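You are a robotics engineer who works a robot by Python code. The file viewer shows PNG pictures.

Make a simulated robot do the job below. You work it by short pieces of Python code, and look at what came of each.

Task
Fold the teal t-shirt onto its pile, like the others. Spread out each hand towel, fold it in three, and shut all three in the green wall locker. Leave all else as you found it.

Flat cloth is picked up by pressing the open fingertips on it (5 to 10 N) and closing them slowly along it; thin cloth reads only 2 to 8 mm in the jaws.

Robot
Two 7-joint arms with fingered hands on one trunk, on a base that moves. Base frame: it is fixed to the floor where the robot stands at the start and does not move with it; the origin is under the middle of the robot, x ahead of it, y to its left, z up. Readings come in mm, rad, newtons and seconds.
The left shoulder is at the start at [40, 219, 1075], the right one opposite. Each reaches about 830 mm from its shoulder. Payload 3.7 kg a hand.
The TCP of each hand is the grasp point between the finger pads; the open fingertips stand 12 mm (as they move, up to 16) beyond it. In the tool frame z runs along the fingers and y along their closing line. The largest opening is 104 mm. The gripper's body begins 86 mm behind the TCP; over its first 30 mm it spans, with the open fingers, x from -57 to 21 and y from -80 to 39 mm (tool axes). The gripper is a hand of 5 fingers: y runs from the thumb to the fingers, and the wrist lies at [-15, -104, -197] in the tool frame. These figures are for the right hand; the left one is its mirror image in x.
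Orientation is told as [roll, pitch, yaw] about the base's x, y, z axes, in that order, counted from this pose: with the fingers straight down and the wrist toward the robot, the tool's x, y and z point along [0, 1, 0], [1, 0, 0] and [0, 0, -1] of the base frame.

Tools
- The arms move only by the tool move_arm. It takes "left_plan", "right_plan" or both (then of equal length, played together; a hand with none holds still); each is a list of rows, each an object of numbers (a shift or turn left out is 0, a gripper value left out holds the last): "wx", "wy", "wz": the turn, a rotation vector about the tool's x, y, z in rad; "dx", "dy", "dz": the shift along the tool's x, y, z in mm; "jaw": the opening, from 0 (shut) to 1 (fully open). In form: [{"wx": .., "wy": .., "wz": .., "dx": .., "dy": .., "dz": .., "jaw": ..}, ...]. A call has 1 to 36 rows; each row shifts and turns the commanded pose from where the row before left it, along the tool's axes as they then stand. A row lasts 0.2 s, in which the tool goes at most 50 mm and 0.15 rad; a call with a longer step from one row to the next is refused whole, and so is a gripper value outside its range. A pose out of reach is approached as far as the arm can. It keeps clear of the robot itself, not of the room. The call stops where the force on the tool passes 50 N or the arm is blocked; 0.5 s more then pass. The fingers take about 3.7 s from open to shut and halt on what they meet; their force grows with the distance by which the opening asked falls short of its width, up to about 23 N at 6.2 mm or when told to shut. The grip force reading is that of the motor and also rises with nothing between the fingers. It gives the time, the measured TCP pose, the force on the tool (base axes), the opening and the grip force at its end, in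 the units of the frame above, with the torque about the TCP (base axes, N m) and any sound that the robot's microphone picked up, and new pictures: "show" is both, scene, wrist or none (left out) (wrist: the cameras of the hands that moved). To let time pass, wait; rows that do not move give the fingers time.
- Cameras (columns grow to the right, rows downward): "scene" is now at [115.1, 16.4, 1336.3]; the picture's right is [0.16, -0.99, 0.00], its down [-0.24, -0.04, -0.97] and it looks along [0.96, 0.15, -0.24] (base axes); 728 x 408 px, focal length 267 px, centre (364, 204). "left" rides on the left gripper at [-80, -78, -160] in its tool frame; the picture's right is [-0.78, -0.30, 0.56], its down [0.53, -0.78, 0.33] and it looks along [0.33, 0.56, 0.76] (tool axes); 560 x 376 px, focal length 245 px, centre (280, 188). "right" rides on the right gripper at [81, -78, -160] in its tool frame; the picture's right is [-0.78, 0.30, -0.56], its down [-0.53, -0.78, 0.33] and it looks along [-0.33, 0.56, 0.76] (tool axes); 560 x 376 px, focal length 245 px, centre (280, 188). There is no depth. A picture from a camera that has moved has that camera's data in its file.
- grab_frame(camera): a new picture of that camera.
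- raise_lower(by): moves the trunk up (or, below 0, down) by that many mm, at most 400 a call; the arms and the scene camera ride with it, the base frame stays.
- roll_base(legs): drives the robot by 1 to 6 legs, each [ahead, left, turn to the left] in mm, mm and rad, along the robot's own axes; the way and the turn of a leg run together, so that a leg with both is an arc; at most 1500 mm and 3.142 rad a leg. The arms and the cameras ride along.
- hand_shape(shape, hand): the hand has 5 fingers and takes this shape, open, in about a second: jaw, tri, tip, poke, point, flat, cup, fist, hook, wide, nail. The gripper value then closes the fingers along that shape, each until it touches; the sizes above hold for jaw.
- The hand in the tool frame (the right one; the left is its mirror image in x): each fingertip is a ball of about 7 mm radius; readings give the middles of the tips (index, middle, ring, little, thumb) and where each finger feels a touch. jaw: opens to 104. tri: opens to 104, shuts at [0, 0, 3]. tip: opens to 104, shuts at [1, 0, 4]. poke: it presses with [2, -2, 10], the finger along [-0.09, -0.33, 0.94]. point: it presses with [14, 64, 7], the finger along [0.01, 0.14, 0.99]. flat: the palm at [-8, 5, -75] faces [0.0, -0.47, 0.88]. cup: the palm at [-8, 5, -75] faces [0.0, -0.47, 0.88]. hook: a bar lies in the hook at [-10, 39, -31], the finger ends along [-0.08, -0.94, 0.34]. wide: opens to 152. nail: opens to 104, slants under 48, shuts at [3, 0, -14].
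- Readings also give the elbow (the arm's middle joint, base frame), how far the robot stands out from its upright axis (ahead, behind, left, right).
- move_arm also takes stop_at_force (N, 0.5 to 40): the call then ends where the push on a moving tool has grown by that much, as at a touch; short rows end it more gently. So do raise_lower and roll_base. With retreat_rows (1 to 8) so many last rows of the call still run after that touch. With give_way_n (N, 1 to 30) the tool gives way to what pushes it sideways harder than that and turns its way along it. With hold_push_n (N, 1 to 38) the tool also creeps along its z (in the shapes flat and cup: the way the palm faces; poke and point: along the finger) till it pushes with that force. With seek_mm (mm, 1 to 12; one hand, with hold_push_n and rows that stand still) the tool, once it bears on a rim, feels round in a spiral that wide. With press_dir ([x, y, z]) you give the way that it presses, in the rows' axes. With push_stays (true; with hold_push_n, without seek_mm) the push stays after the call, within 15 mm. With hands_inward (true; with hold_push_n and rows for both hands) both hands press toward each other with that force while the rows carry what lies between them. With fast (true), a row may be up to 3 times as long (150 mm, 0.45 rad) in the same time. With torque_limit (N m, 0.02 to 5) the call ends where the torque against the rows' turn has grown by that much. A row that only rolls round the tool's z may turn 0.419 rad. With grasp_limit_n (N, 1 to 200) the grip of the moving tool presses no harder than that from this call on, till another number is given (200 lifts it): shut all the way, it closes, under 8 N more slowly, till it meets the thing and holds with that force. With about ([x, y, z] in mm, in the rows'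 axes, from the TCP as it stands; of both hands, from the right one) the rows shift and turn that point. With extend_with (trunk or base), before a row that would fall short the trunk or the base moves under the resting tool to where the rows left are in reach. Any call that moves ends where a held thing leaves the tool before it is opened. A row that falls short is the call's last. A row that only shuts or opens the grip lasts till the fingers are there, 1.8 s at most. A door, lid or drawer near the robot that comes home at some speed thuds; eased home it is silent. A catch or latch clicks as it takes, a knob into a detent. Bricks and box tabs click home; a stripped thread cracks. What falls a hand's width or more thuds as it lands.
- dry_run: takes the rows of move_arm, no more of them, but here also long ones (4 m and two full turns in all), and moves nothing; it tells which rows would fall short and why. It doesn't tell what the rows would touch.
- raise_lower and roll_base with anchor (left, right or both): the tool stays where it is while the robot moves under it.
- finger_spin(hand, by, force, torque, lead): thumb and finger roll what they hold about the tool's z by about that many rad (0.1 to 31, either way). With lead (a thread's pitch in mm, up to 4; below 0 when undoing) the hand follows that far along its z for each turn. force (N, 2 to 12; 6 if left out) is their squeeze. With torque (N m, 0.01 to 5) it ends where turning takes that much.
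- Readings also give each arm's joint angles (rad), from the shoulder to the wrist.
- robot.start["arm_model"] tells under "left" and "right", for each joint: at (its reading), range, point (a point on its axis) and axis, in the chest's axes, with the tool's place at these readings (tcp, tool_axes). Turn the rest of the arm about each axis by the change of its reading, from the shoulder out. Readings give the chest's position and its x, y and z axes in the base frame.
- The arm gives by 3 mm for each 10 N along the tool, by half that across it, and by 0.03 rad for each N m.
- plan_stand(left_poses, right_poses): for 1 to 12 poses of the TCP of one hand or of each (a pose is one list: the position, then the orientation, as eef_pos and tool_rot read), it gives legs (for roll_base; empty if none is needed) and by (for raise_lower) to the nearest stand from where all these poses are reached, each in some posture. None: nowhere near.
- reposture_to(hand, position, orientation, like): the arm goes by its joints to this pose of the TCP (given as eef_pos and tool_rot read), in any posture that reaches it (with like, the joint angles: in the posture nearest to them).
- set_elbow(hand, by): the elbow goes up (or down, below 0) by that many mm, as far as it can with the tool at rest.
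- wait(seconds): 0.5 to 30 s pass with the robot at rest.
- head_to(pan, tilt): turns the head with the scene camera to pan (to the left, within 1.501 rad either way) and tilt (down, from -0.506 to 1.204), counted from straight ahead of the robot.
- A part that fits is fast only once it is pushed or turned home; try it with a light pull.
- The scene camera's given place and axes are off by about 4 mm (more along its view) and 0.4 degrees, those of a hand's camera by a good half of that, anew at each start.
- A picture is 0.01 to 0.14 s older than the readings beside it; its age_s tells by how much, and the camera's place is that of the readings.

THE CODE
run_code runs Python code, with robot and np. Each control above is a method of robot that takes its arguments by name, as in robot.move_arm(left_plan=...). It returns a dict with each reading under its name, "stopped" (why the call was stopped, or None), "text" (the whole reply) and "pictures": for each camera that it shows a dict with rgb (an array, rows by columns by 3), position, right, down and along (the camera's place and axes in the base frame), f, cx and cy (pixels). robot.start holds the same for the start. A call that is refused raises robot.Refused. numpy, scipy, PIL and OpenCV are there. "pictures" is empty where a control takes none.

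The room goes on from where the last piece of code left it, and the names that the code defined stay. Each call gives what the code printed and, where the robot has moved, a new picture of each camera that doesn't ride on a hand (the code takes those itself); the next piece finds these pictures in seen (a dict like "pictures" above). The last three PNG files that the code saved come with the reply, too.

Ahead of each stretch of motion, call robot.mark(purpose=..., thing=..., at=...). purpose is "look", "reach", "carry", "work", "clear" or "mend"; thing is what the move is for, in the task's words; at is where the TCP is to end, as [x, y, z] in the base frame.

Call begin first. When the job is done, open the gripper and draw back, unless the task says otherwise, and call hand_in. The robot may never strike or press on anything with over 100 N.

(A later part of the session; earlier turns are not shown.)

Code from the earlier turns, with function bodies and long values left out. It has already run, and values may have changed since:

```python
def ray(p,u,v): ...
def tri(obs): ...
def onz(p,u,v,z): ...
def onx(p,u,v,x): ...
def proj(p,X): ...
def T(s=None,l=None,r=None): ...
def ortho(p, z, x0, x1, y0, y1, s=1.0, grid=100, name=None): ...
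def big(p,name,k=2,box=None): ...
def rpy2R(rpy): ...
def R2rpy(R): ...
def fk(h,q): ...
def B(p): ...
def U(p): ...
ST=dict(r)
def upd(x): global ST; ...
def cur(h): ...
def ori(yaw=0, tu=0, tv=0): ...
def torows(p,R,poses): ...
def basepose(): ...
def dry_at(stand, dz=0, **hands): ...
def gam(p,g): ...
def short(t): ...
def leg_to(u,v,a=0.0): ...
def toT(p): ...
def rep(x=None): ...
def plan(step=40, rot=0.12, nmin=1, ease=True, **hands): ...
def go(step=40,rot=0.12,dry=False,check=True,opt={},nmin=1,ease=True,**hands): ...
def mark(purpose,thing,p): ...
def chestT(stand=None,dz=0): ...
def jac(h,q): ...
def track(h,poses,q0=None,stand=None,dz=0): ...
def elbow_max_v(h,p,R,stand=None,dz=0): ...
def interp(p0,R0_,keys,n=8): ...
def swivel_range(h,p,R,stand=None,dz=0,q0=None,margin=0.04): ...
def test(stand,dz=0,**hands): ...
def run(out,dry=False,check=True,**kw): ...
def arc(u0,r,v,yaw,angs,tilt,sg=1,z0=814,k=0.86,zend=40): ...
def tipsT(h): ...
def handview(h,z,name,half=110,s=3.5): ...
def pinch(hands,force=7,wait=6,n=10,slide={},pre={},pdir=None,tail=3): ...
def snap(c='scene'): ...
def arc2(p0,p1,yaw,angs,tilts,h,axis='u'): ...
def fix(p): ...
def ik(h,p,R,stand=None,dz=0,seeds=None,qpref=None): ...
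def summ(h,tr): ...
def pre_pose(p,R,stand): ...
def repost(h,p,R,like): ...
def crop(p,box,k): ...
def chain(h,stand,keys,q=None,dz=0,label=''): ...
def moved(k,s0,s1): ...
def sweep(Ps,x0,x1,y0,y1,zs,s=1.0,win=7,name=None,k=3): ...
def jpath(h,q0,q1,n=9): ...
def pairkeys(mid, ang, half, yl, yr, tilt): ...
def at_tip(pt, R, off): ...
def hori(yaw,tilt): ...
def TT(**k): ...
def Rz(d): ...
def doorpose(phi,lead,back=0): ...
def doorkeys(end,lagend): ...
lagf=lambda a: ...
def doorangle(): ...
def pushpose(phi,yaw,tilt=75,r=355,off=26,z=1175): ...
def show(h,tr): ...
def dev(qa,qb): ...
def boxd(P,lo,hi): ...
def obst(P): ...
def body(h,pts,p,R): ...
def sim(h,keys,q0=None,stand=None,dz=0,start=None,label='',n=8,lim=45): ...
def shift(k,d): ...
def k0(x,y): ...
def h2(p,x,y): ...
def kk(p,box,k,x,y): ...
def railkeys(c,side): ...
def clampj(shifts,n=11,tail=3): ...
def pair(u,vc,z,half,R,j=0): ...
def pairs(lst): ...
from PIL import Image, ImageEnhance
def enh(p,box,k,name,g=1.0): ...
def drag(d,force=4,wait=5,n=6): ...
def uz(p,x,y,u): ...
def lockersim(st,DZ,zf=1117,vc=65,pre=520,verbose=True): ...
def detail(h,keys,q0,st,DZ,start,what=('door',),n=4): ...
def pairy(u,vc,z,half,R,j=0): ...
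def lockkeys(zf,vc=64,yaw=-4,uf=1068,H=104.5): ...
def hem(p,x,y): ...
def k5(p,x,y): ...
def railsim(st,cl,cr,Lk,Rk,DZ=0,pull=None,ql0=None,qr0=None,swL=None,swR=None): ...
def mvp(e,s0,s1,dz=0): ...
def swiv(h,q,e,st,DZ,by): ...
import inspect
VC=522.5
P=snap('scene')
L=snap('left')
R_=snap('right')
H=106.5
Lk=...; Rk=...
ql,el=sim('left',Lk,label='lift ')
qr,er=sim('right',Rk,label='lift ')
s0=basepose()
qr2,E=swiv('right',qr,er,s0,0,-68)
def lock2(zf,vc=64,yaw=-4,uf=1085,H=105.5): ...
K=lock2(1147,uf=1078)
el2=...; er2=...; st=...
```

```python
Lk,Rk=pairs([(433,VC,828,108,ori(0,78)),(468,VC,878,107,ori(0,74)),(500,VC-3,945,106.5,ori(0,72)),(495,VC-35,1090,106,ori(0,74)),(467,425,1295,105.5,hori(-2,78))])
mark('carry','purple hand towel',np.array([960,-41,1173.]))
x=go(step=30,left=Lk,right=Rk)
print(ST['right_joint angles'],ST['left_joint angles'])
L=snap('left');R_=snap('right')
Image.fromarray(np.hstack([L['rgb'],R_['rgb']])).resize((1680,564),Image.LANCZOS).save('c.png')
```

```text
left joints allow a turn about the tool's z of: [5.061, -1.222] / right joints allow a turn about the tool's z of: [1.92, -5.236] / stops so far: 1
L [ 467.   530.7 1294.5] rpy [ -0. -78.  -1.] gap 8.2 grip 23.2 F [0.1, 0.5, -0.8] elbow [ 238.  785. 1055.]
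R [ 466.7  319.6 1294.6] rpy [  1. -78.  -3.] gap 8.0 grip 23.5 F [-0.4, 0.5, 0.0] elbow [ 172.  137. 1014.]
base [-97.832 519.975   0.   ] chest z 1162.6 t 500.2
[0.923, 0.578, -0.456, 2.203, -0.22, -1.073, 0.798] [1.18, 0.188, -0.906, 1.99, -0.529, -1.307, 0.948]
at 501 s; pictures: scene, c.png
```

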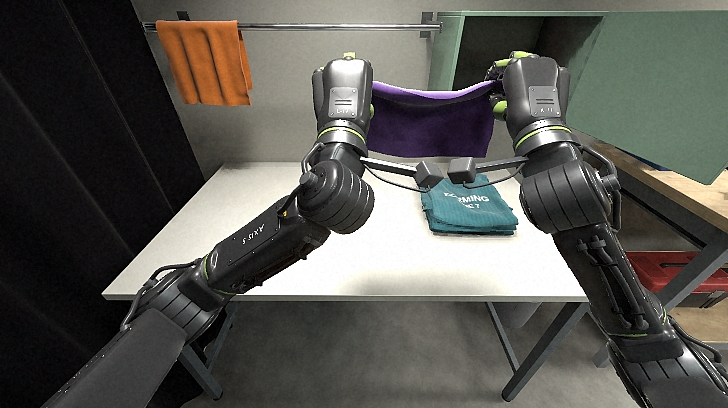

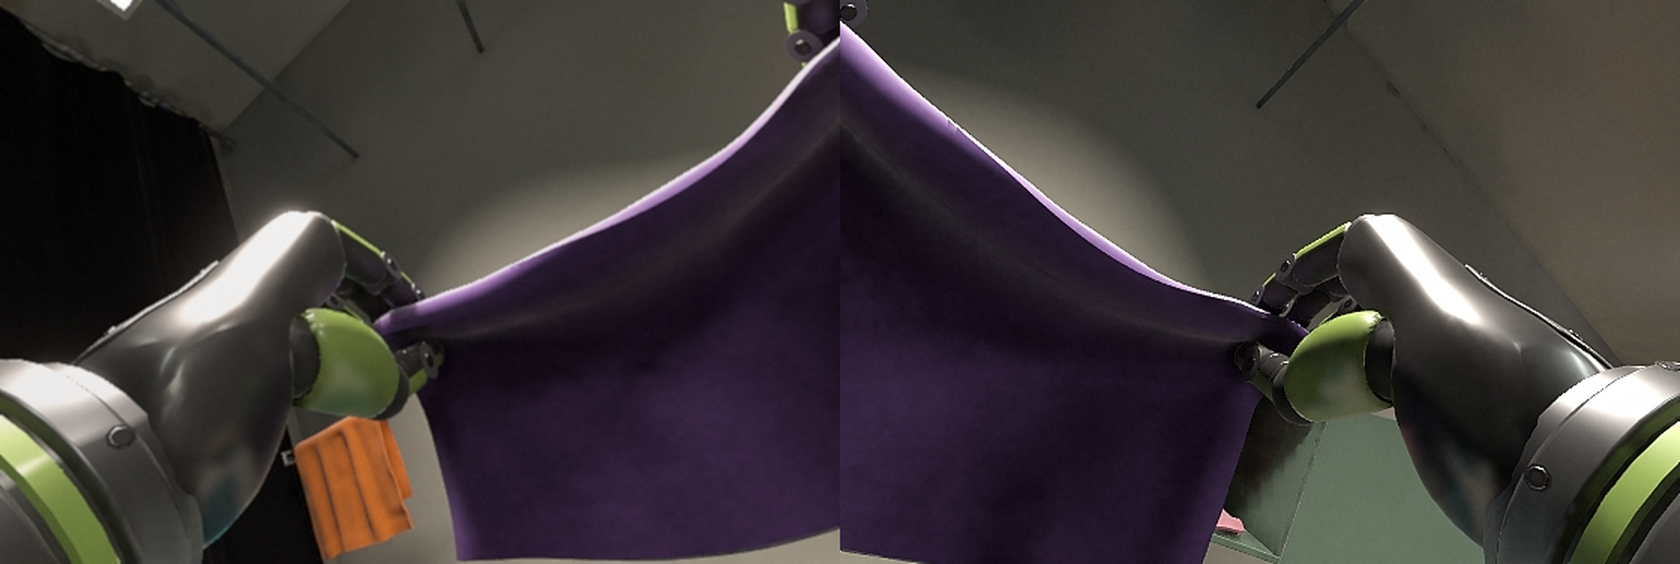

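```python
x=rep(robot.set_elbow(hand='right',by=-62))
print(ST['right_joint angles'])
s0=basepose(); st=(288,182,0.0)
K=lock2(1147,uf=1078,yaw=-2)
sim('right',K[1],stand=st,start=mvp(cur('right'),s0,st),label='lock ',lim=60)
sim('left',K[0],stand=st,start=mvp(cur('left'),s0,st),label='lock ',lim=60)
```

```text
stops so far: 1
L [ 467.   531.9 1294.6] rpy [ -1. -78.  -1.] gap 8.2 grip 23.0 F [0.0, 0.5, -0.6] elbow [ 238.  785. 1055.]
R [ 466.1  320.8 1294.8] rpy [  0. -78.  -2.] gap 8.0 grip 23.0 F [-0.7, 0.6, -0.2] elbow [180. 240. 959.]
base [-97.832 519.975   0.   ] chest z 1163.2 t 502.4
[0.792, 0.211, -0.173, 2.204, -0.152, -0.995, 0.325]
lock    right err 0.002 margins [1.8  0.51 2.34 0.34 2.65 0.83 2.63] q_end [ 0.92  0.28 -0.22  1.75  0.09 -1.17  0.3 ] elbow end [ 584. -118.  995.] max v -69.0 min z 960.0
       near: {'door': (-8, 'fore'), 'lockR': (13, 'wrist'), 'lockB': (40, 'thumb'), 'lockT': (12, 'fing')}
lock    left err 0.002 margins [1.53 0.32 1.65 0.55 2.03 0.72 1.48] q_end [ 1.23  0.08 -0.87  1.51 -0.11 -1.28  0.89] elbow end [ 632.  411. 1072.] max v 445.0 min z 1056.0
       near: {'lockL': (3, 'wrist'), 'lockB': (40, 'thumb'), 'lockT': (12, 'fing'), 'rail': (32, 'fing')}
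at 502 s; pictures: scene
```

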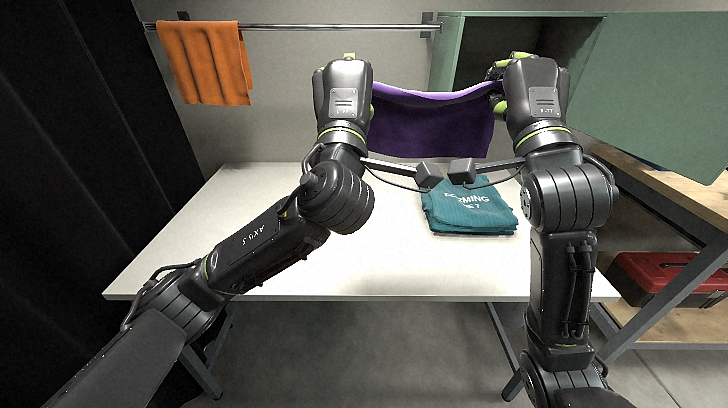

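```python
for st,yw in [((288,182,0.0),-2),((288,200,0.0),-3),((288,215,0.0),-3),((288,200,-0.06),-3),((288,230,-0.08),-3)]:
    K=lock2(1147,uf=1078,yaw=yw); print('--',st,yw, mvp(cur('right'),s0,st)[0].round())
    sim('right',K[1],stand=st,start=mvp(cur('right'),s0,st),label='lock ',lim=60)
    sim('left',K[0],stand=st,start=mvp(cur('left'),s0,st),label='lock ',lim=60)
st=(288,182,0.0);K=lock2(1147,uf=1078,yaw=-2)
for r in detail('right',K[1],None,st,0,mvp(cur('right'),s0,st),what=('door',),n=2): print(r)
```

```text
-- (288, 182, 0.0) -2 [ 852.  -17. 1295.]
lock    right err 0.002 margins [1.8  0.51 2.34 0.34 2.65 0.83 2.63] q_end [ 0.92  0.28 -0.22  1.75  0.09 -1.17  0.3 ] elbow end [ 584. -118.  995.] max v -69.0 min z 960.0
       near: {'door': (-8, 'fore'), 'lockR': (13, 'wrist'), 'lockB': (40, 'thumb'), 'lockT': (12, 'fing')}
lock    left err 0.002 margins [1.53 0.32 1.65 0.55 2.03 0.72 1.48] q_end [ 1.23  0.08 -0.87  1.51 -0.11 -1.28  0.89] elbow end [ 632.  411. 1072.] max v 445.0 min z 1056.0
       near: {'lockL': (3, 'wrist'), 'lockB': (40, 'thumb'), 'lockT': (12, 'fing'), 'rail': (32, 'fing')}
-- (288, 200, 0.0) -3 [8.520e+02 1.000e+00 1.295e+03]
lock    right err 0.002 margins [1.8  0.54 2.36 0.34 2.67 0.84 2.65] q_end [ 0.92  0.31 -0.2   1.75  0.11 -1.17  0.29] elbow end [ 582. -110.  996.] max v -59.0 min z 960.0
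       near: {'door': (-1, 'fore'), 'lockR': (13, 'fing'), 'lockB': (40, 'thumb'), 'lockT': (12, 'fing')}
lock    left err 0.002 margins [1.51 0.28 1.64 0.56 2.01 0.72 1.44] q_end [ 1.24  0.04 -0.87  1.47 -0.12 -1.26  0.89] elbow end [ 632.  416. 1074.] max v 462.0 min z 1056.0
       near: {'lockL': (0, 'wrist'), 'lockB': (40, 'thumb'), 'lockT': (12, 'fing'), 'rail': (32, 'fing')}
-- (288, 215, 0.0) -3 [ 852.   16. 1295.]
lock    right err 0.002 margins [1.8  0.58 2.37 0.34 2.71 0.86 2.67] q_end [ 0.92  0.35 -0.19  1.74  0.15 -1.15  0.29] elbow end [ 578. -108.  998.] max v -55.0 min z 961.0
       near: {'door': (0, 'fore'), 'lockR': (13, 'fing'), 'lockB': (40, 'thumb'), 'lockT': (12, 'fing')}
lock    left err 0.002 margins [1.48 0.23 1.62 0.56 1.98 0.72 1.39] q_end [ 1.24 -0.01 -0.87  1.44 -0.15 -1.26  0.89] elbow end [ 632.  417. 1075.] max v 475.0 min z 1056.0
       near: {'lockL': (0, 'wrist'), 'lockB': (40, 'thumb'), 'lockT': (12, 'fing'), 'rail': (32, 'fing')}
-- (288, 200, -0.06) -3 [ 839.  -33. 1295.]
lock    right err 0.002 margins [1.76 0.46 2.31 0.35 2.64 0.88 2.63] q_end [ 0.96  0.25 -0.25  1.69  0.1  -1.13  0.3 ] elbow end [ 573. -110. 1002.] max v -56.0 min z 961.0
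       near: {'door': (-1, 'fore'), 'lockR': (13, 'fing'), 'lockB': (40, 'thumb'), 'lockT': (12, 'fing')}
lock    left err 0.002 margins [1.55 0.38 1.66 0.55 2.07 0.7  1.54] q_end [ 1.22  0.11 -0.86  1.54 -0.12 -1.31  0.89] elbow end [ 644.  418. 1069.] max v 444.0 min z 1055.0
       near: {'lockL': (0, 'wrist'), 'lockB': (40, 'thumb'), 'lockT': (12, 'fing'), 'rail': (32, 'fing')}
-- (288, 230, -0.08) -3 [ 834.  -14. 1295.]
lock    right err 0.002 margins [1.74 0.51 2.3  0.35 2.67 0.92 2.67] q_end [ 0.97  0.32 -0.26  1.66  0.19 -1.09  0.3 ] elbow end [ 563. -105. 1008.] max v -47.0 min z 961.0
       near: {'door': (2, 'fore'), 'lockR': (13, 'fing'), 'lockB': (40, 'thumb'), 'lockT': (12, 'fing')}
lock    left err 0.002 margins [1.52 0.33 1.64 0.56 2.04 0.69 1.49] q_end [ 1.23  0.04 -0.85  1.48 -0.17 -1.32  0.89] elbow end [ 648.  421. 1070.] max v 464.0 min z 1056.0
       near: {'lockL': (0, 'wrist'), 'lockB': (40, 'thumb'), 'lockT': (12, 'fing'), 'rail': (32, 'fing')}
([868, -26, 1296], [566, -105, 964], {'door': (16, 'fore')}, [0.81, 0.23, -0.16, 2.12, -0.13, -0.93, 0.33], 0.0)
([885, -36, 1297], [568, -110, 969], {'door': (6, 'fore')}, [0.82, 0.25, -0.15, 2.06, -0.1, -0.87, 0.33], 0.0)
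([932, -38, 1296], [580, -105, 982], {'door': (3, 'fore')}, [0.88, 0.23, -0.16, 1.86, -0.11, -0.74, 0.34], 0.0)
([980, -42, 1295], [594, -97, 1000], {'door': (2, 'fore')}, [0.96, 0.2, -0.17, 1.65, -0.13, -0.6, 0.35], 0.0)
([1029, -42, 1291], [609, -85, 1024], {'door': (3, 'fore')}, [1.05, 0.16, -0.17, 1.41, -0.16, -0.46, 0.36], 0.0)
([1078, -42, 1287], [625, -70, 1057], {'door': (0, 'wrist')}, [1.16, 0.11, -0.15, 1.12, -0.21, -0.3, 0.37], 0.001)
([1062, -42, 1272], [618, -81, 1042], {'door': (1, 'wrist')}, [1.11, 0.15, -0.19, 1.24, -0.15, -0.43, 0.37], 0.0)
([1046, -42, 1257], [611, -91, 1030], {'door': (-1, 'fore')}, [1.06, 0.19, -0.21, 1.35, -0.11, -0.55, 0.36], 0.0)
([1027, -42, 1238], [603, -101, 1019], {'door': (-3, 'fore')}, [1.02, 0.22, -0.22, 1.47, -0.05, -0.7, 0.34], 0.0)
([1008, -42, 1219], [597, -108, 1010], {'door': (-5, 'fore')}, [0.99, 0.24, -0.23, 1.56, -0.0, -0.84, 0.33], 0.0)
([993, -42, 1204], [592, -113, 1004], {'door': (-6, 'fore')}, [0.96, 0.26, -0.23, 1.63, 0.03, -0.94, 0.32], 0.0)
([978, -42, 1189], [588, -117, 999], {'door': (-8, 'fore')}, [0.94, 0.27, -0.23, 1.69, 0.06, -1.05, 0.31], 0.0)
([969, -42, 1181], [586, -119, 997], {'door': (-8, 'fore')}, [0.93, 0.28, -0.23, 1.72, 0.08, -1.11, 0.31], 0.001)
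([960, -42, 1173], [584, -121, 996], {'door': (-9, 'fore')}, [0.93, 0.28, -0.23, 1.75, 0.09, -1.17, 0.31], 0.001)
at 502 s; pictures: none, as the robot has not moved
```

```python
mark('carry','purple hand towel',np.array([960,-41,1173.]))
x=rep(robot.roll_base(legs=[leg_to(286,200,0.0)]))
P=snap('scene'); Image.fromarray(P['rgb']).resize((1456,816),Image.LANCZOS).save('a.png')
L=snap('left');R_=snap('right')
Image.fromarray(np.hstack([L['rgb'],R_['rgb']])).resize((2240,752),Image.LANCZOS).save('c.png')
```

```text
stops so far: 1
L [ 843.7  205.9 1295.3] rpy [ -1. -78.  -1.] gap 8.2 grip 22.8 F [0.0, 0.4, -0.6] elbow [ 619.  461. 1055.]
R [ 840.6   -5.2 1296.1] rpy [  0. -78.  -3.] gap 7.8 grip 22.5 F [-0.5, 0.7, -0.4] elbow [556. -86. 960.]
base [ 2.82695e+02  1.97378e+02 -5.00000e-03] chest z 1163.1 t 505.6
at 507 s; pictures: scene, a.png
```

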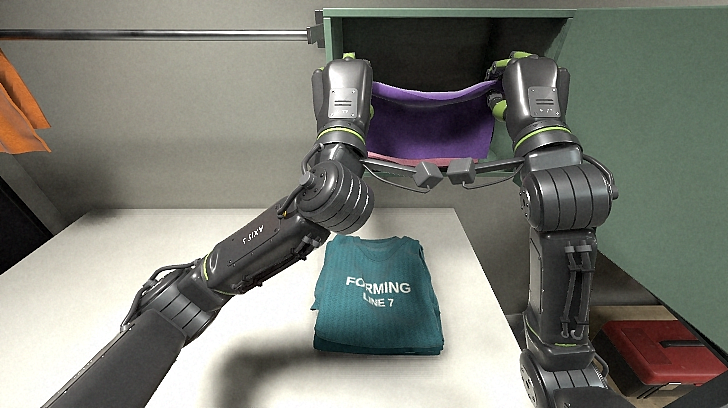

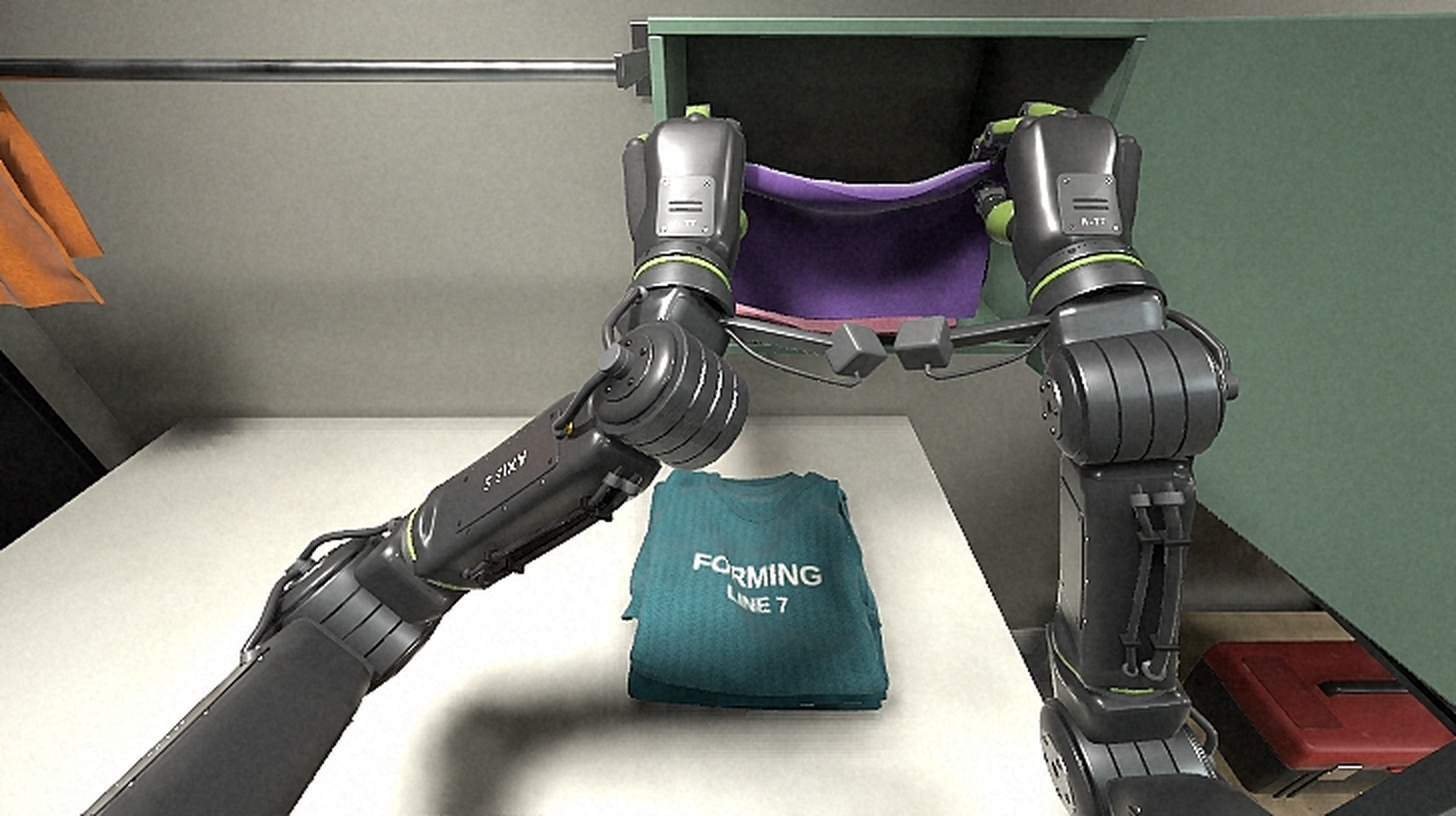

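```python
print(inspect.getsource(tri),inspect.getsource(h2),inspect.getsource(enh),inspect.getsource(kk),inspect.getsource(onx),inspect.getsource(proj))
def g2(p,name,g=0.6):
    im=(255*(p['rgb']/255.)**g).astype(np.uint8); Image.fromarray(im).resize((im.shape[1]*2,im.shape[0]*2),Image.LANCZOS).save(name)
g2(L,'a.png');g2(R_,'b.png')
```

```text
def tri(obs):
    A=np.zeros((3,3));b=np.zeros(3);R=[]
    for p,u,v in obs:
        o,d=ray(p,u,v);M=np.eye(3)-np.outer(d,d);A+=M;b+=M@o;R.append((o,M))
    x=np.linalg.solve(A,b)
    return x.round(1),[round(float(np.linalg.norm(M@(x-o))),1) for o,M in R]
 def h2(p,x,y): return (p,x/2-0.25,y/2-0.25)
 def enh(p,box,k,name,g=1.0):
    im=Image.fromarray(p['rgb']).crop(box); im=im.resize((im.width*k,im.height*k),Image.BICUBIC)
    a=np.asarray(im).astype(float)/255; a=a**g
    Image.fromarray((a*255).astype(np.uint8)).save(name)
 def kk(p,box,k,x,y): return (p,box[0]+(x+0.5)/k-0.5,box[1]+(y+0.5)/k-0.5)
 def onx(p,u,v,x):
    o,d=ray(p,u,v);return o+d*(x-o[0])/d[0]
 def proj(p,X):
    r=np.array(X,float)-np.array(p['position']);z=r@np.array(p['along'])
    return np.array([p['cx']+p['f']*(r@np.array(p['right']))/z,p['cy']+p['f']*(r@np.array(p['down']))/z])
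at 507 s; pictures: a.png, b.png
```

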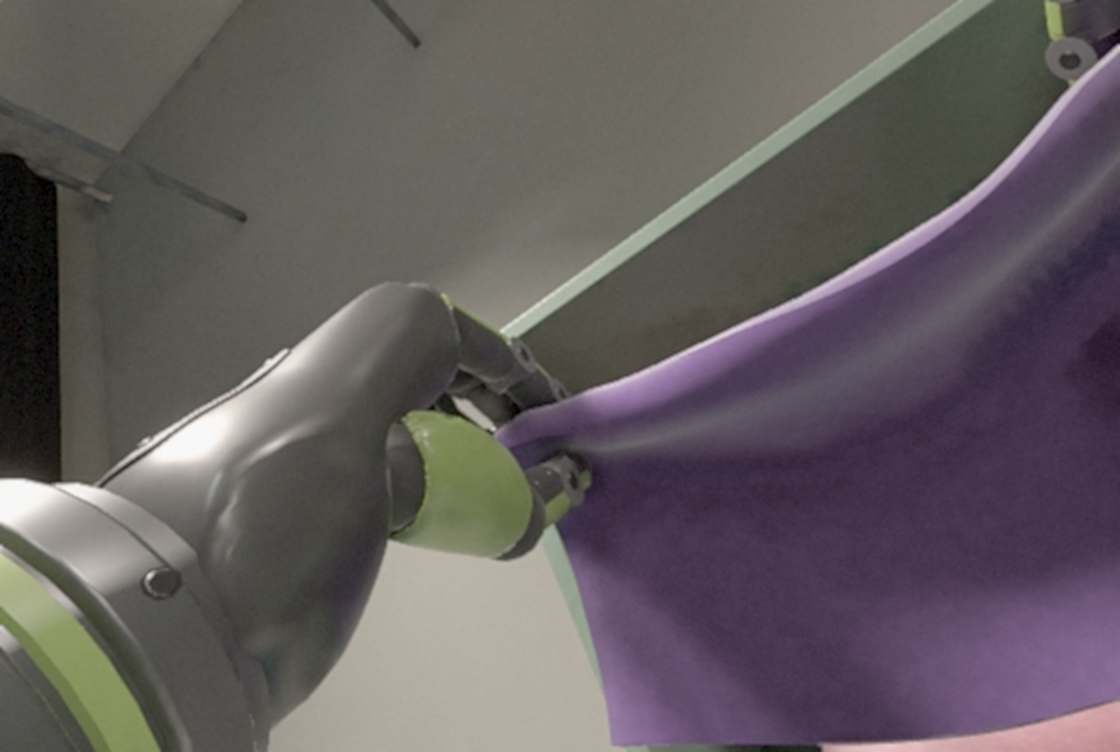

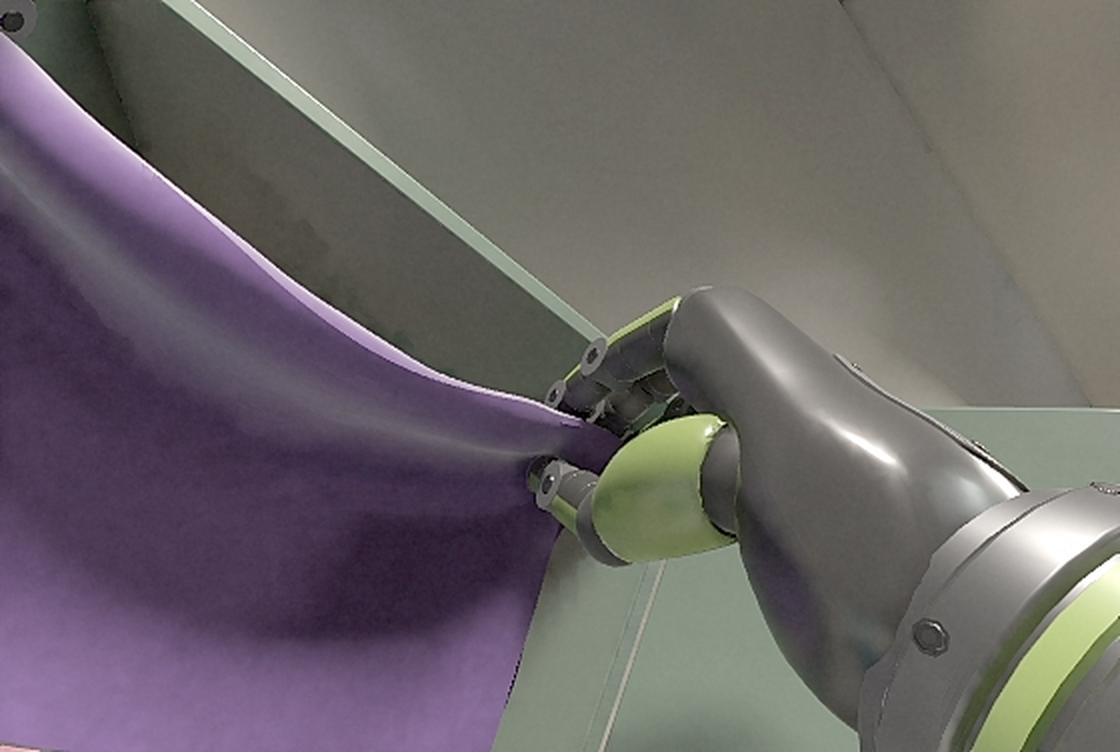

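```python
for u in (850,860,870,880,890):
    X=onx(P,*h2(P,977,317)[1:],u); print(u,'R corner',X.round(),(proj(R_,X)*2).round(),' mid',onx(P,*h2(P,830,319)[1:],u).round(),(proj(L,onx(P,*h2(P,830,319)[1:],u))*2).round(),(proj(R_,onx(P,*h2(P,830,319)[1:],u))*2).round(),' L corner',onx(L,*h2(L,612,745)[1:],u).round(), 'left part',onx(P,*h2(P,742,305)[1:],u).round(),(proj(L,onx(P,*h2(P,742,305)[1:],u))*2).round())
enh(P,(350,120,510,190),8,'a.png',0.7)
print(onx(P,*h2(P,830,333)[1:],917),onx(P,*h2(P,955,320)[1:],917))
for X in ([908,251,1388],[908,-122,1388],[908,251,1117],[908,-122,1117]): print(X,(proj(P,X)*2).round(),(proj(L,X)*2).round(),(proj(R_,X)*2).round())
```

```text
850 R corner [ 850.  -34. 1174.] [453. 838.]  mid [ 850.  103. 1172.] [1129.  723.] [-63. 735.]  L corner [ 850.  235. 1203.] left part [ 850.  185. 1186.] [774. 757.]
860 R corner [ 860.  -39. 1169.] [449. 838.]  mid [ 860.  101. 1167.] [1132.  724.] [-47. 739.]  L corner [ 860.  241. 1200.] left part [ 860.  185. 1182.] [786. 757.]
870 R corner [ 870.  -44. 1164.] [445. 838.]  mid [ 870.   99. 1162.] [1135.  725.] [-32. 743.]  L corner [ 870.  247. 1197.] left part [ 870.  185. 1177.] [796. 757.]
880 R corner [ 880.  -49. 1160.] [442. 838.]  mid [ 880.   97. 1158.] [1138.  726.] [-20. 747.]  L corner [ 880.  253. 1195.] left part [ 880.  184. 1173.] [805. 757.]
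890 R corner [ 890.  -55. 1155.] [439. 838.]  mid [ 890.   94. 1153.] [1141.  727.] [ -9. 750.]  L corner [ 890.  259. 1192.] left part [ 890.  184. 1168.] [814. 757.]
[ 917.           87.02741585 1123.2119424 ] [ 917.          -45.56917393 1138.49019588]
[908, 251, 1388] [660.  35.] [489. 363.] [ 49. -75.]
[908, -122, 1388] [1133.   35.] [1240. -172.] [691. 422.]
[908, 251, 1117] [679. 342.] [730. 932.] [-1257.   699.]
[908, -122, 1117] [1023.  341.] [2833.  505.] [511. 939.]
at 507 s; pictures: a.png
```

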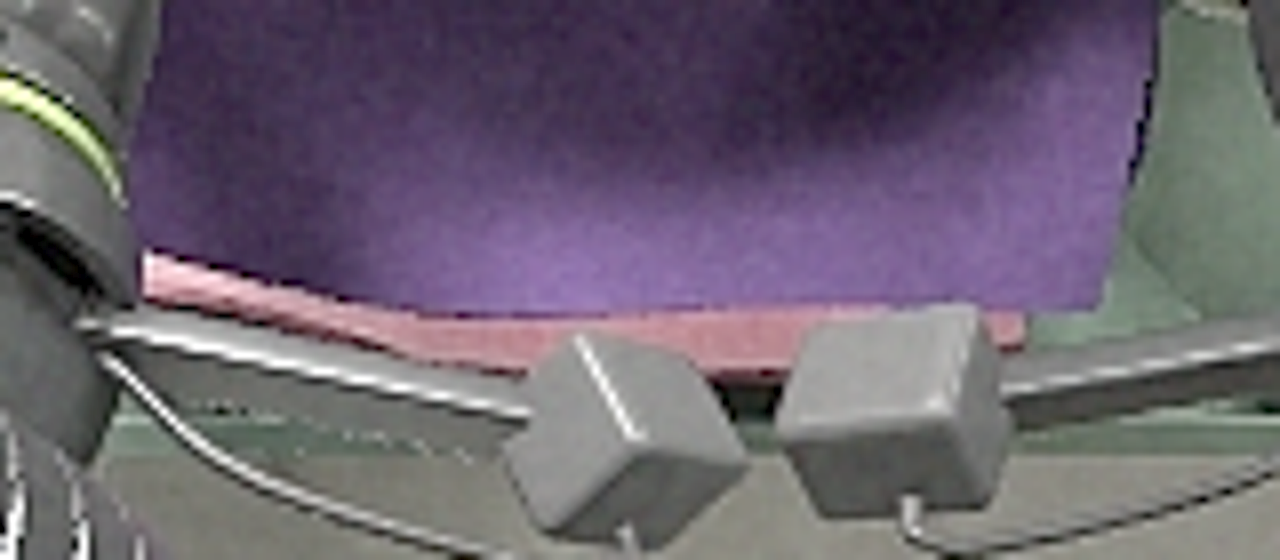

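```python
yw=-3;H=105.5
Lk,Rk=pairs([(878,72,1295,H,hori(yw,78)),(960,65,1294,H,hori(yw,78)),(1080,65,1292,H,hori(yw,77))])
sim('right',Rk,label='lock ',lim=60);sim('left',Lk,label='lock ',lim=60)
x=go(step=16,left=Lk,right=Rk,opt=dict(stop_at_force=8)) if False else go(step=16,left=Lk,right=Rk)
P=snap('scene');L=snap('left');R_=snap('right')
enh(P,(290,0,600,200),4,'c.png',0.6)
g2(L,'a.png');g2(R_,'b.png')
```

```text
lock    right err 0.002 margins [1.77 0.52 2.4  0.33 2.65 1.03 2.64] q_end [ 1.2   0.12 -0.14  1.05 -0.21 -0.27  0.37] elbow end [ 622.  -57. 1068.] max v -57.0 min z 960.0
       near: {'door': (4, 'wrist'), 'lockR': (16, 'wrist'), 'lockB': (59, 'wrist'), 'lockT': (13, 'fing')}
lock    left err 0.002 margins [1.48 0.27 1.64 0.54 1.99 0.71 1.41] q_end [ 1.48 -0.13 -0.9   0.67 -0.87 -0.58  1.6 ] elbow end [ 636.  359. 1150.] max v 458.0 min z 1055.0
       near: {'lockL': (-2, 'wrist'), 'lockB': (59, 'wrist'), 'lockT': (13, 'fing'), 'rail': (31, 'fing')}
    left joints allow a turn about the tool's z of: [1.396, -0.524] / right joints allow a turn about the tool's z of: [0.524, -1.571] / stops so far: 1
L [1082.5  168.6 1291.1] rpy [  1. -77.  -4.] gap 8.2 grip 23.1 F [-0.1, 0.6, -0.9] elbow [ 638.  371. 1165.]
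R [1082.5  -42.2 1289.9] rpy [  0. -77.  -3.] gap 7.8 grip 22.5 F [-0.9, 0.2, -0.2] elbow [ 621.  -63. 1067.]
base [ 2.82691e+02  1.97278e+02 -5.00000e-03] chest z 1163.1 t 512.3
at 513 s; pictures: scene, c.png, a.png, b.png
```

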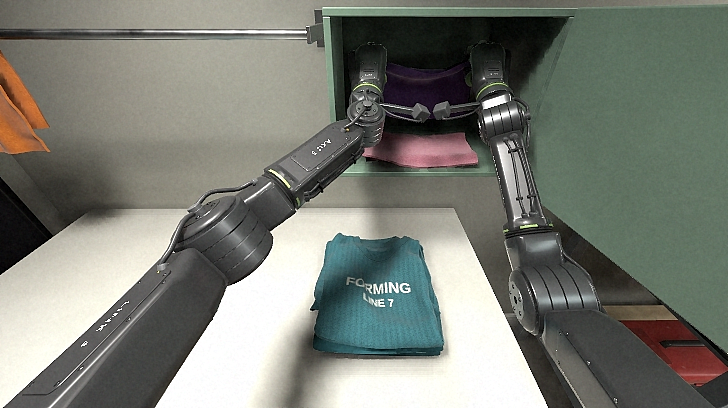

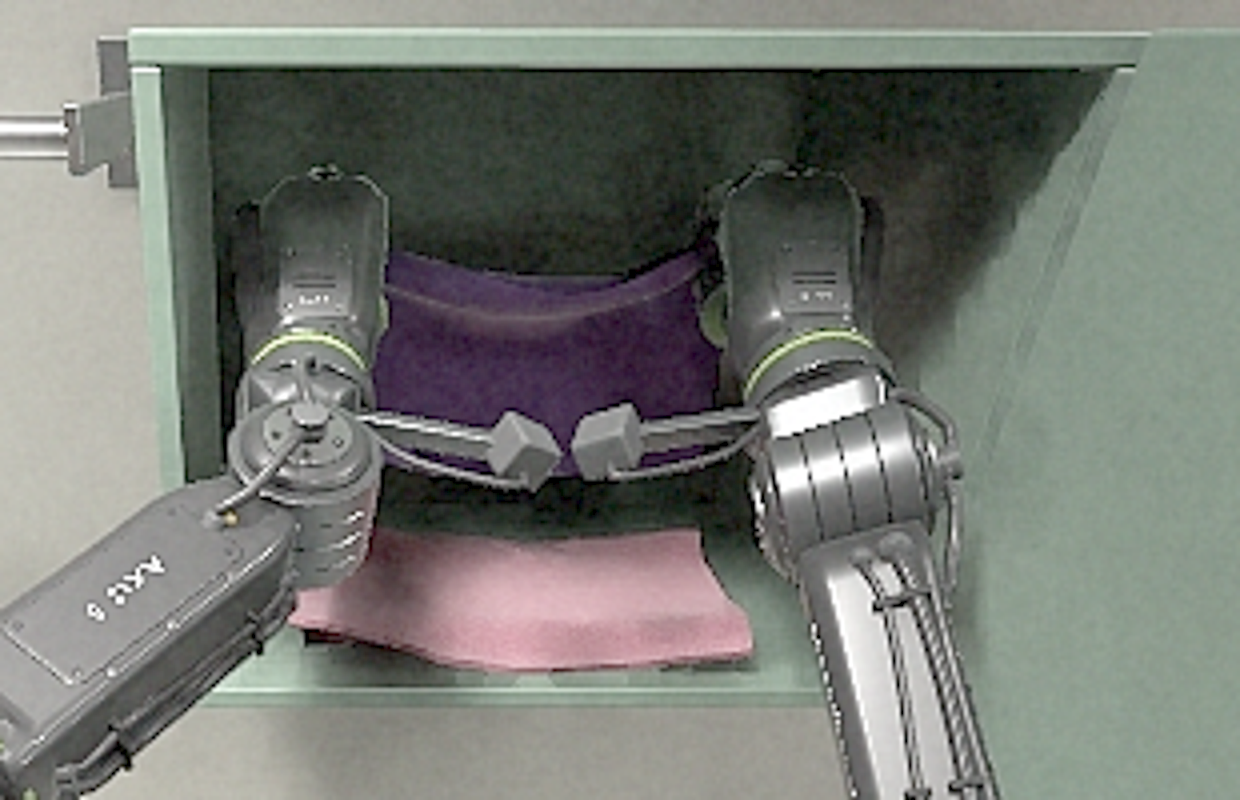

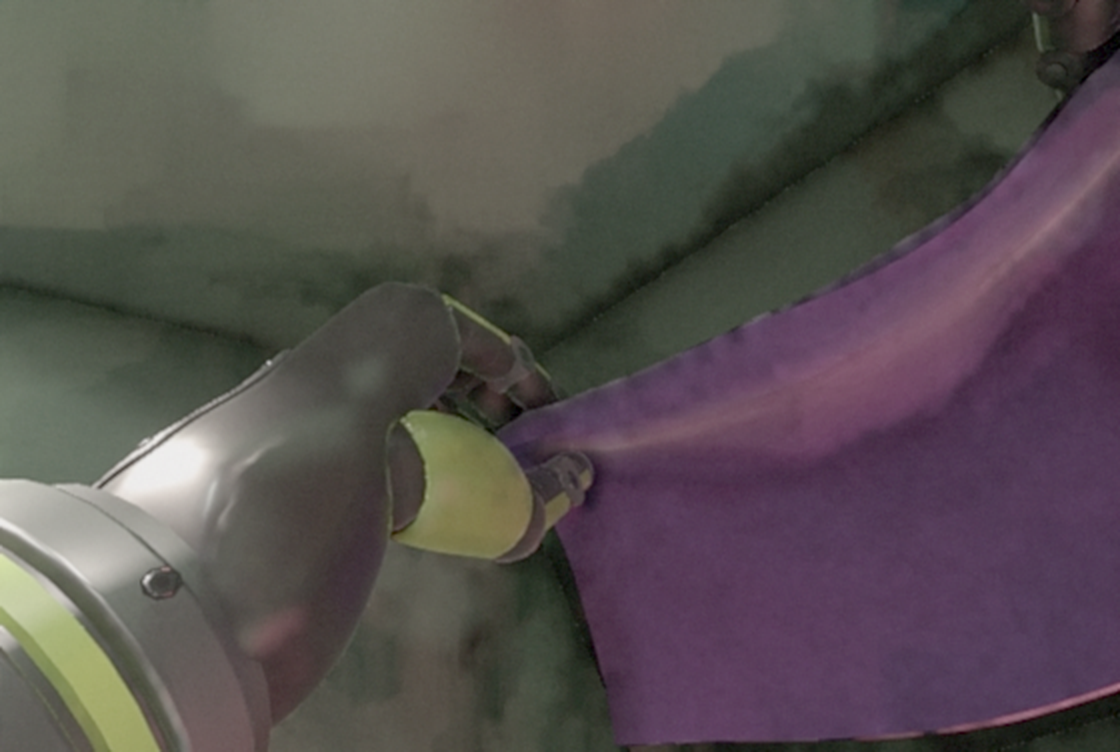

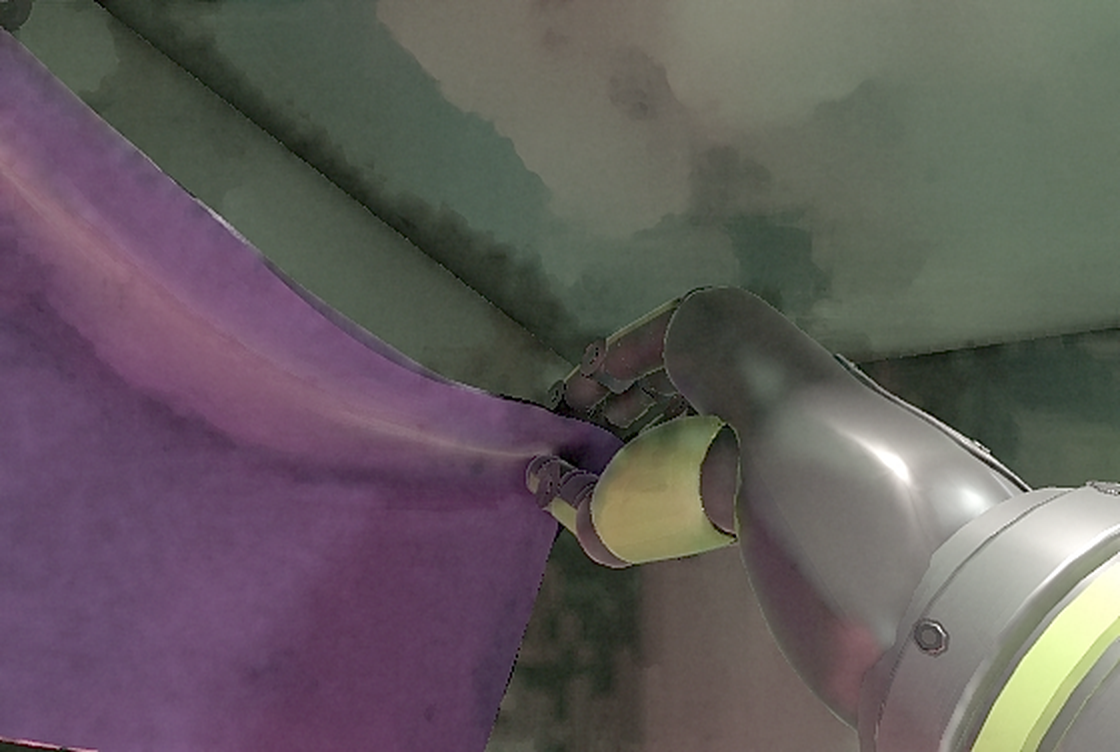

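```python
bx=(290,0,600,200)
for u in (1075,1085,1095,1105):
    X=onx(P,*kk(P,bx,4,565,478)[1:],u); print(u,X.round(),(proj(L,X)*2).round(),(proj(R_,X)*2).round())
for nm,xy in dict(rearR=(698,530),rearM=(545,543),rearL=(400,531),frontR=(750,652),frontM=(540,670),frontL=(293,624)).items():
    print(nm,[onz(P,*kk(P,bx,4,*xy)[1:],z).round() for z in (1130,1138,1146)])
```

```text
1075 [1075.   26. 1175.] [1350.  639.] [146. 771.]
1085 [1085.   24. 1171.] [1334.  636.] [155. 766.]
1095 [1095.   21. 1168.] [1320.  634.] [164. 761.]
1105 [1105.   19. 1165.] [1308.  631.] [171. 756.]
rearR [array([1103.,  -77., 1130.]), array([1082.,  -68., 1138.]), array([1060.,  -60., 1146.])]
rearM [array([1080.,   32., 1130.]), array([1059.,   37., 1138.]), array([1038.,   42., 1146.])]
rearL [array([1103.,  126., 1130.]), array([1081.,  129., 1138.]), array([1059.,  131., 1146.])]
frontR [array([ 919.,  -48., 1130.]), array([ 903.,  -41., 1138.]), array([ 887.,  -33., 1146.])]
frontM [array([ 899.,   69., 1130.]), array([ 884.,   73., 1138.]), array([ 868.,   77., 1146.])]
frontL [array([ 956.,  199., 1130.]), array([ 939.,  199., 1138.]), array([ 922.,  199., 1146.])]
at 513 s; pictures: none, as the robot has not moved
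```

```python
Lk,Rk=pairs([(1061,65,1263,H,hori(yw,74)),(1026,65,1229,H,hori(yw,65))])
x=go(step=12,left=Lk,right=Rk)
P=snap('scene');L=snap('left');R_=snap('right')
enh(P,(290,0,600,200),4,'c.png',0.6)
g2(L,'a.png');g2(R_,'b.png')
```

```text
left joints allow a turn about the tool's z of: [2.094, -1.222] / right joints allow a turn about the tool's z of: [2.618, -2.443] / stops so far: 1
L [1025.9  171.  1229.2] rpy [ -0. -65.  -3.] gap 7.4 grip 24.2 F [-0.1, 0.5, -0.6] elbow [ 640.  429. 1134.]
R [1025.2  -40.6 1230. ] rpy [ -1. -65.  -3.] gap 7.6 grip 23.1 F [-0.4, 0.5, -0.4] elbow [ 593.  -99. 1019.]
base [ 2.82691e+02  1.97278e+02 -5.00000e-03] chest z 1163.9 t 515.5
at 515 s; pictures: scene, c.png, a.png, b.png
```

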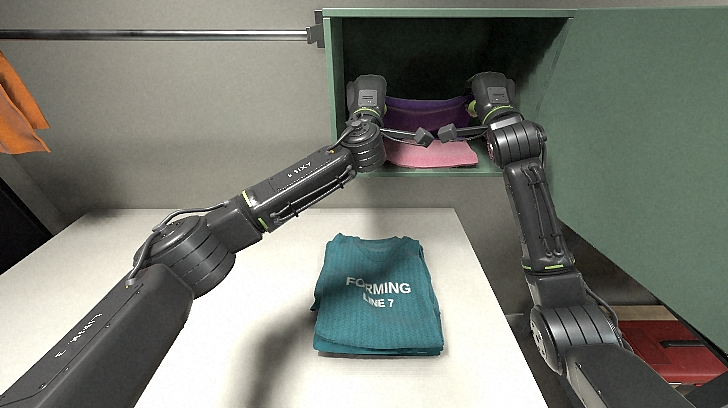

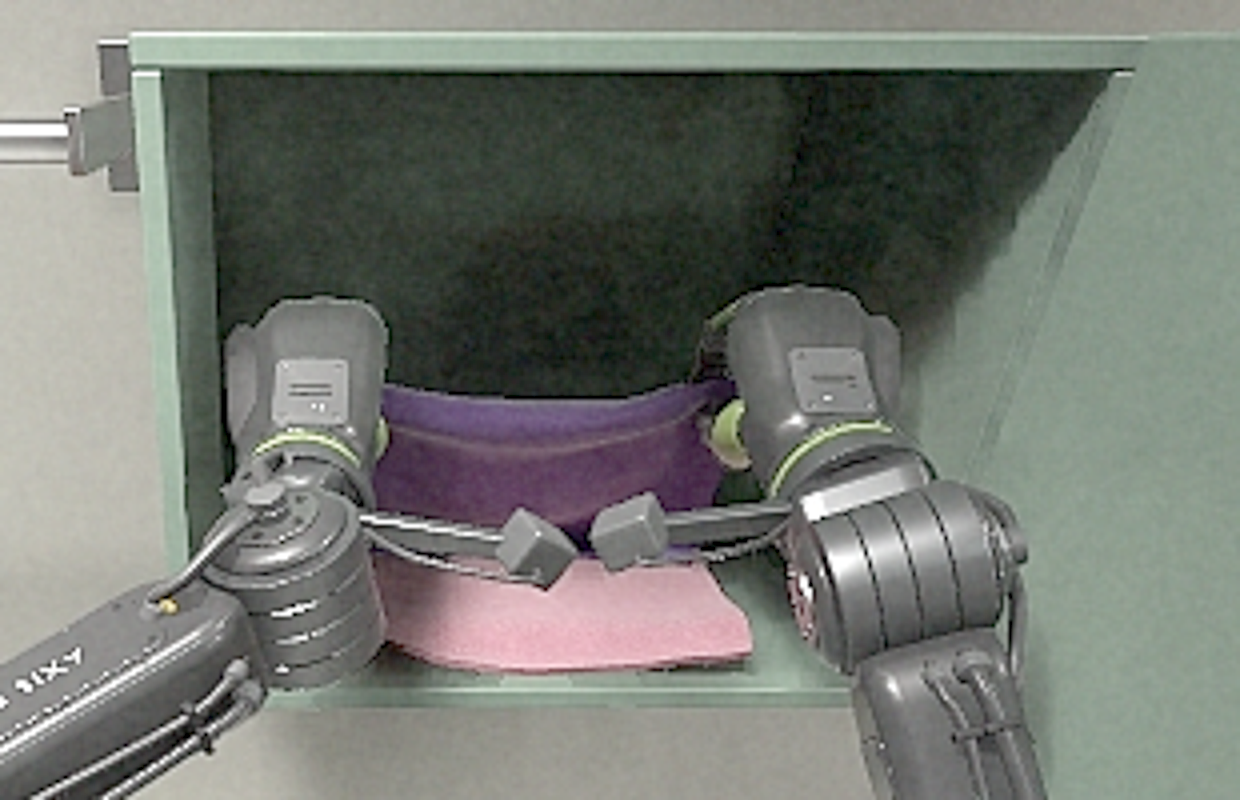

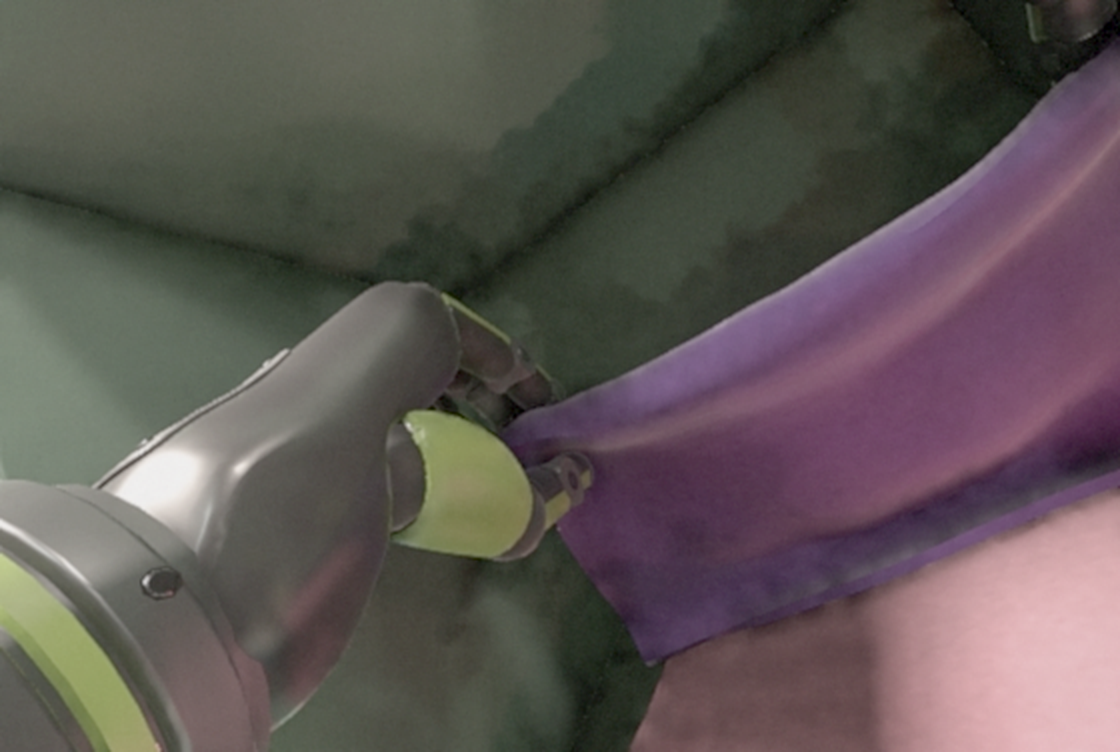

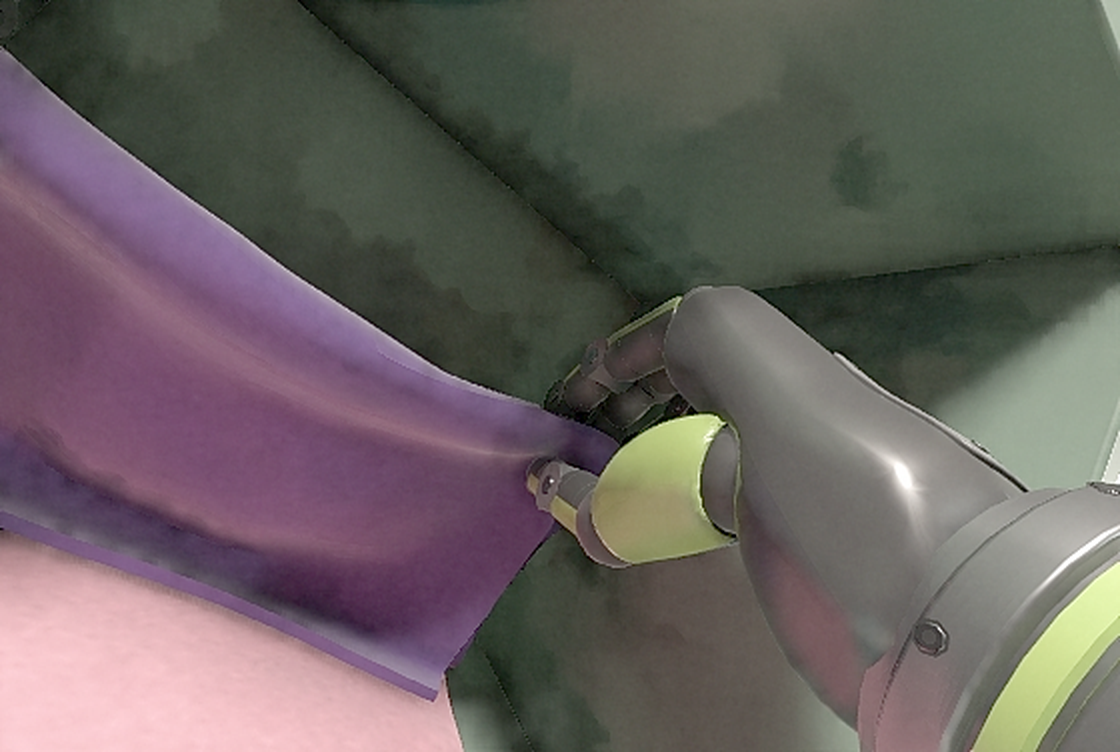

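```python
enh(P,(380,110,480,170),12,'c.png',0.7)
for z in (1130,1136,1142,1148):
    print(z,'Rcorner',onz(R_,*h2(R_,436,699)[1:],z).round(),'Rmid',onz(R_,*h2(R_,0,527)[1:],z).round(),'Lcorner',onz(L,*h2(L,650,665)[1:],z).round(),'Lmid',onz(L,*h2(L,1118,487)[1:],z).round(),'scene',onz(P,*kk(P,bx,4,700,560)[1:],z).round(),onz(P,*kk(P,bx,4,590,560)[1:],z).round())
enh(R_,(150,230,310,376),6,'a.png',0.6);enh(L,(260,220,440,376),6,'b.png',0.6)
```

```text
1130 Rcorner [1040.  -56. 1130.] Rmid [1053.   96. 1130.] Lcorner [1078.  207. 1130.] Lmid [1061.   19. 1130.] scene [1052.  -62. 1130.] [1053.    8. 1130.]
1136 Rcorner [1028.  -49. 1136.] Rmid [1041.   93. 1136.] Lcorner [1063.  200. 1136.] Lmid [1047.   25. 1136.] scene [1037.  -56. 1136.] [1038.   13. 1136.]
1142 Rcorner [1017.  -43. 1142.] Rmid [1029.   90. 1142.] Lcorner [1049.  194. 1142.] Lmid [1034.   30. 1142.] scene [1022.  -50. 1142.] [1022.   17. 1142.]
1148 Rcorner [1005.  -36. 1148.] Rmid [1016.   88. 1148.] Lcorner [1034.  187. 1148.] Lmid [1020.   35. 1148.] scene [1007.  -44. 1148.] [1007.   21. 1148.]
at 515 s; pictures: c.png, a.png, b.png
```

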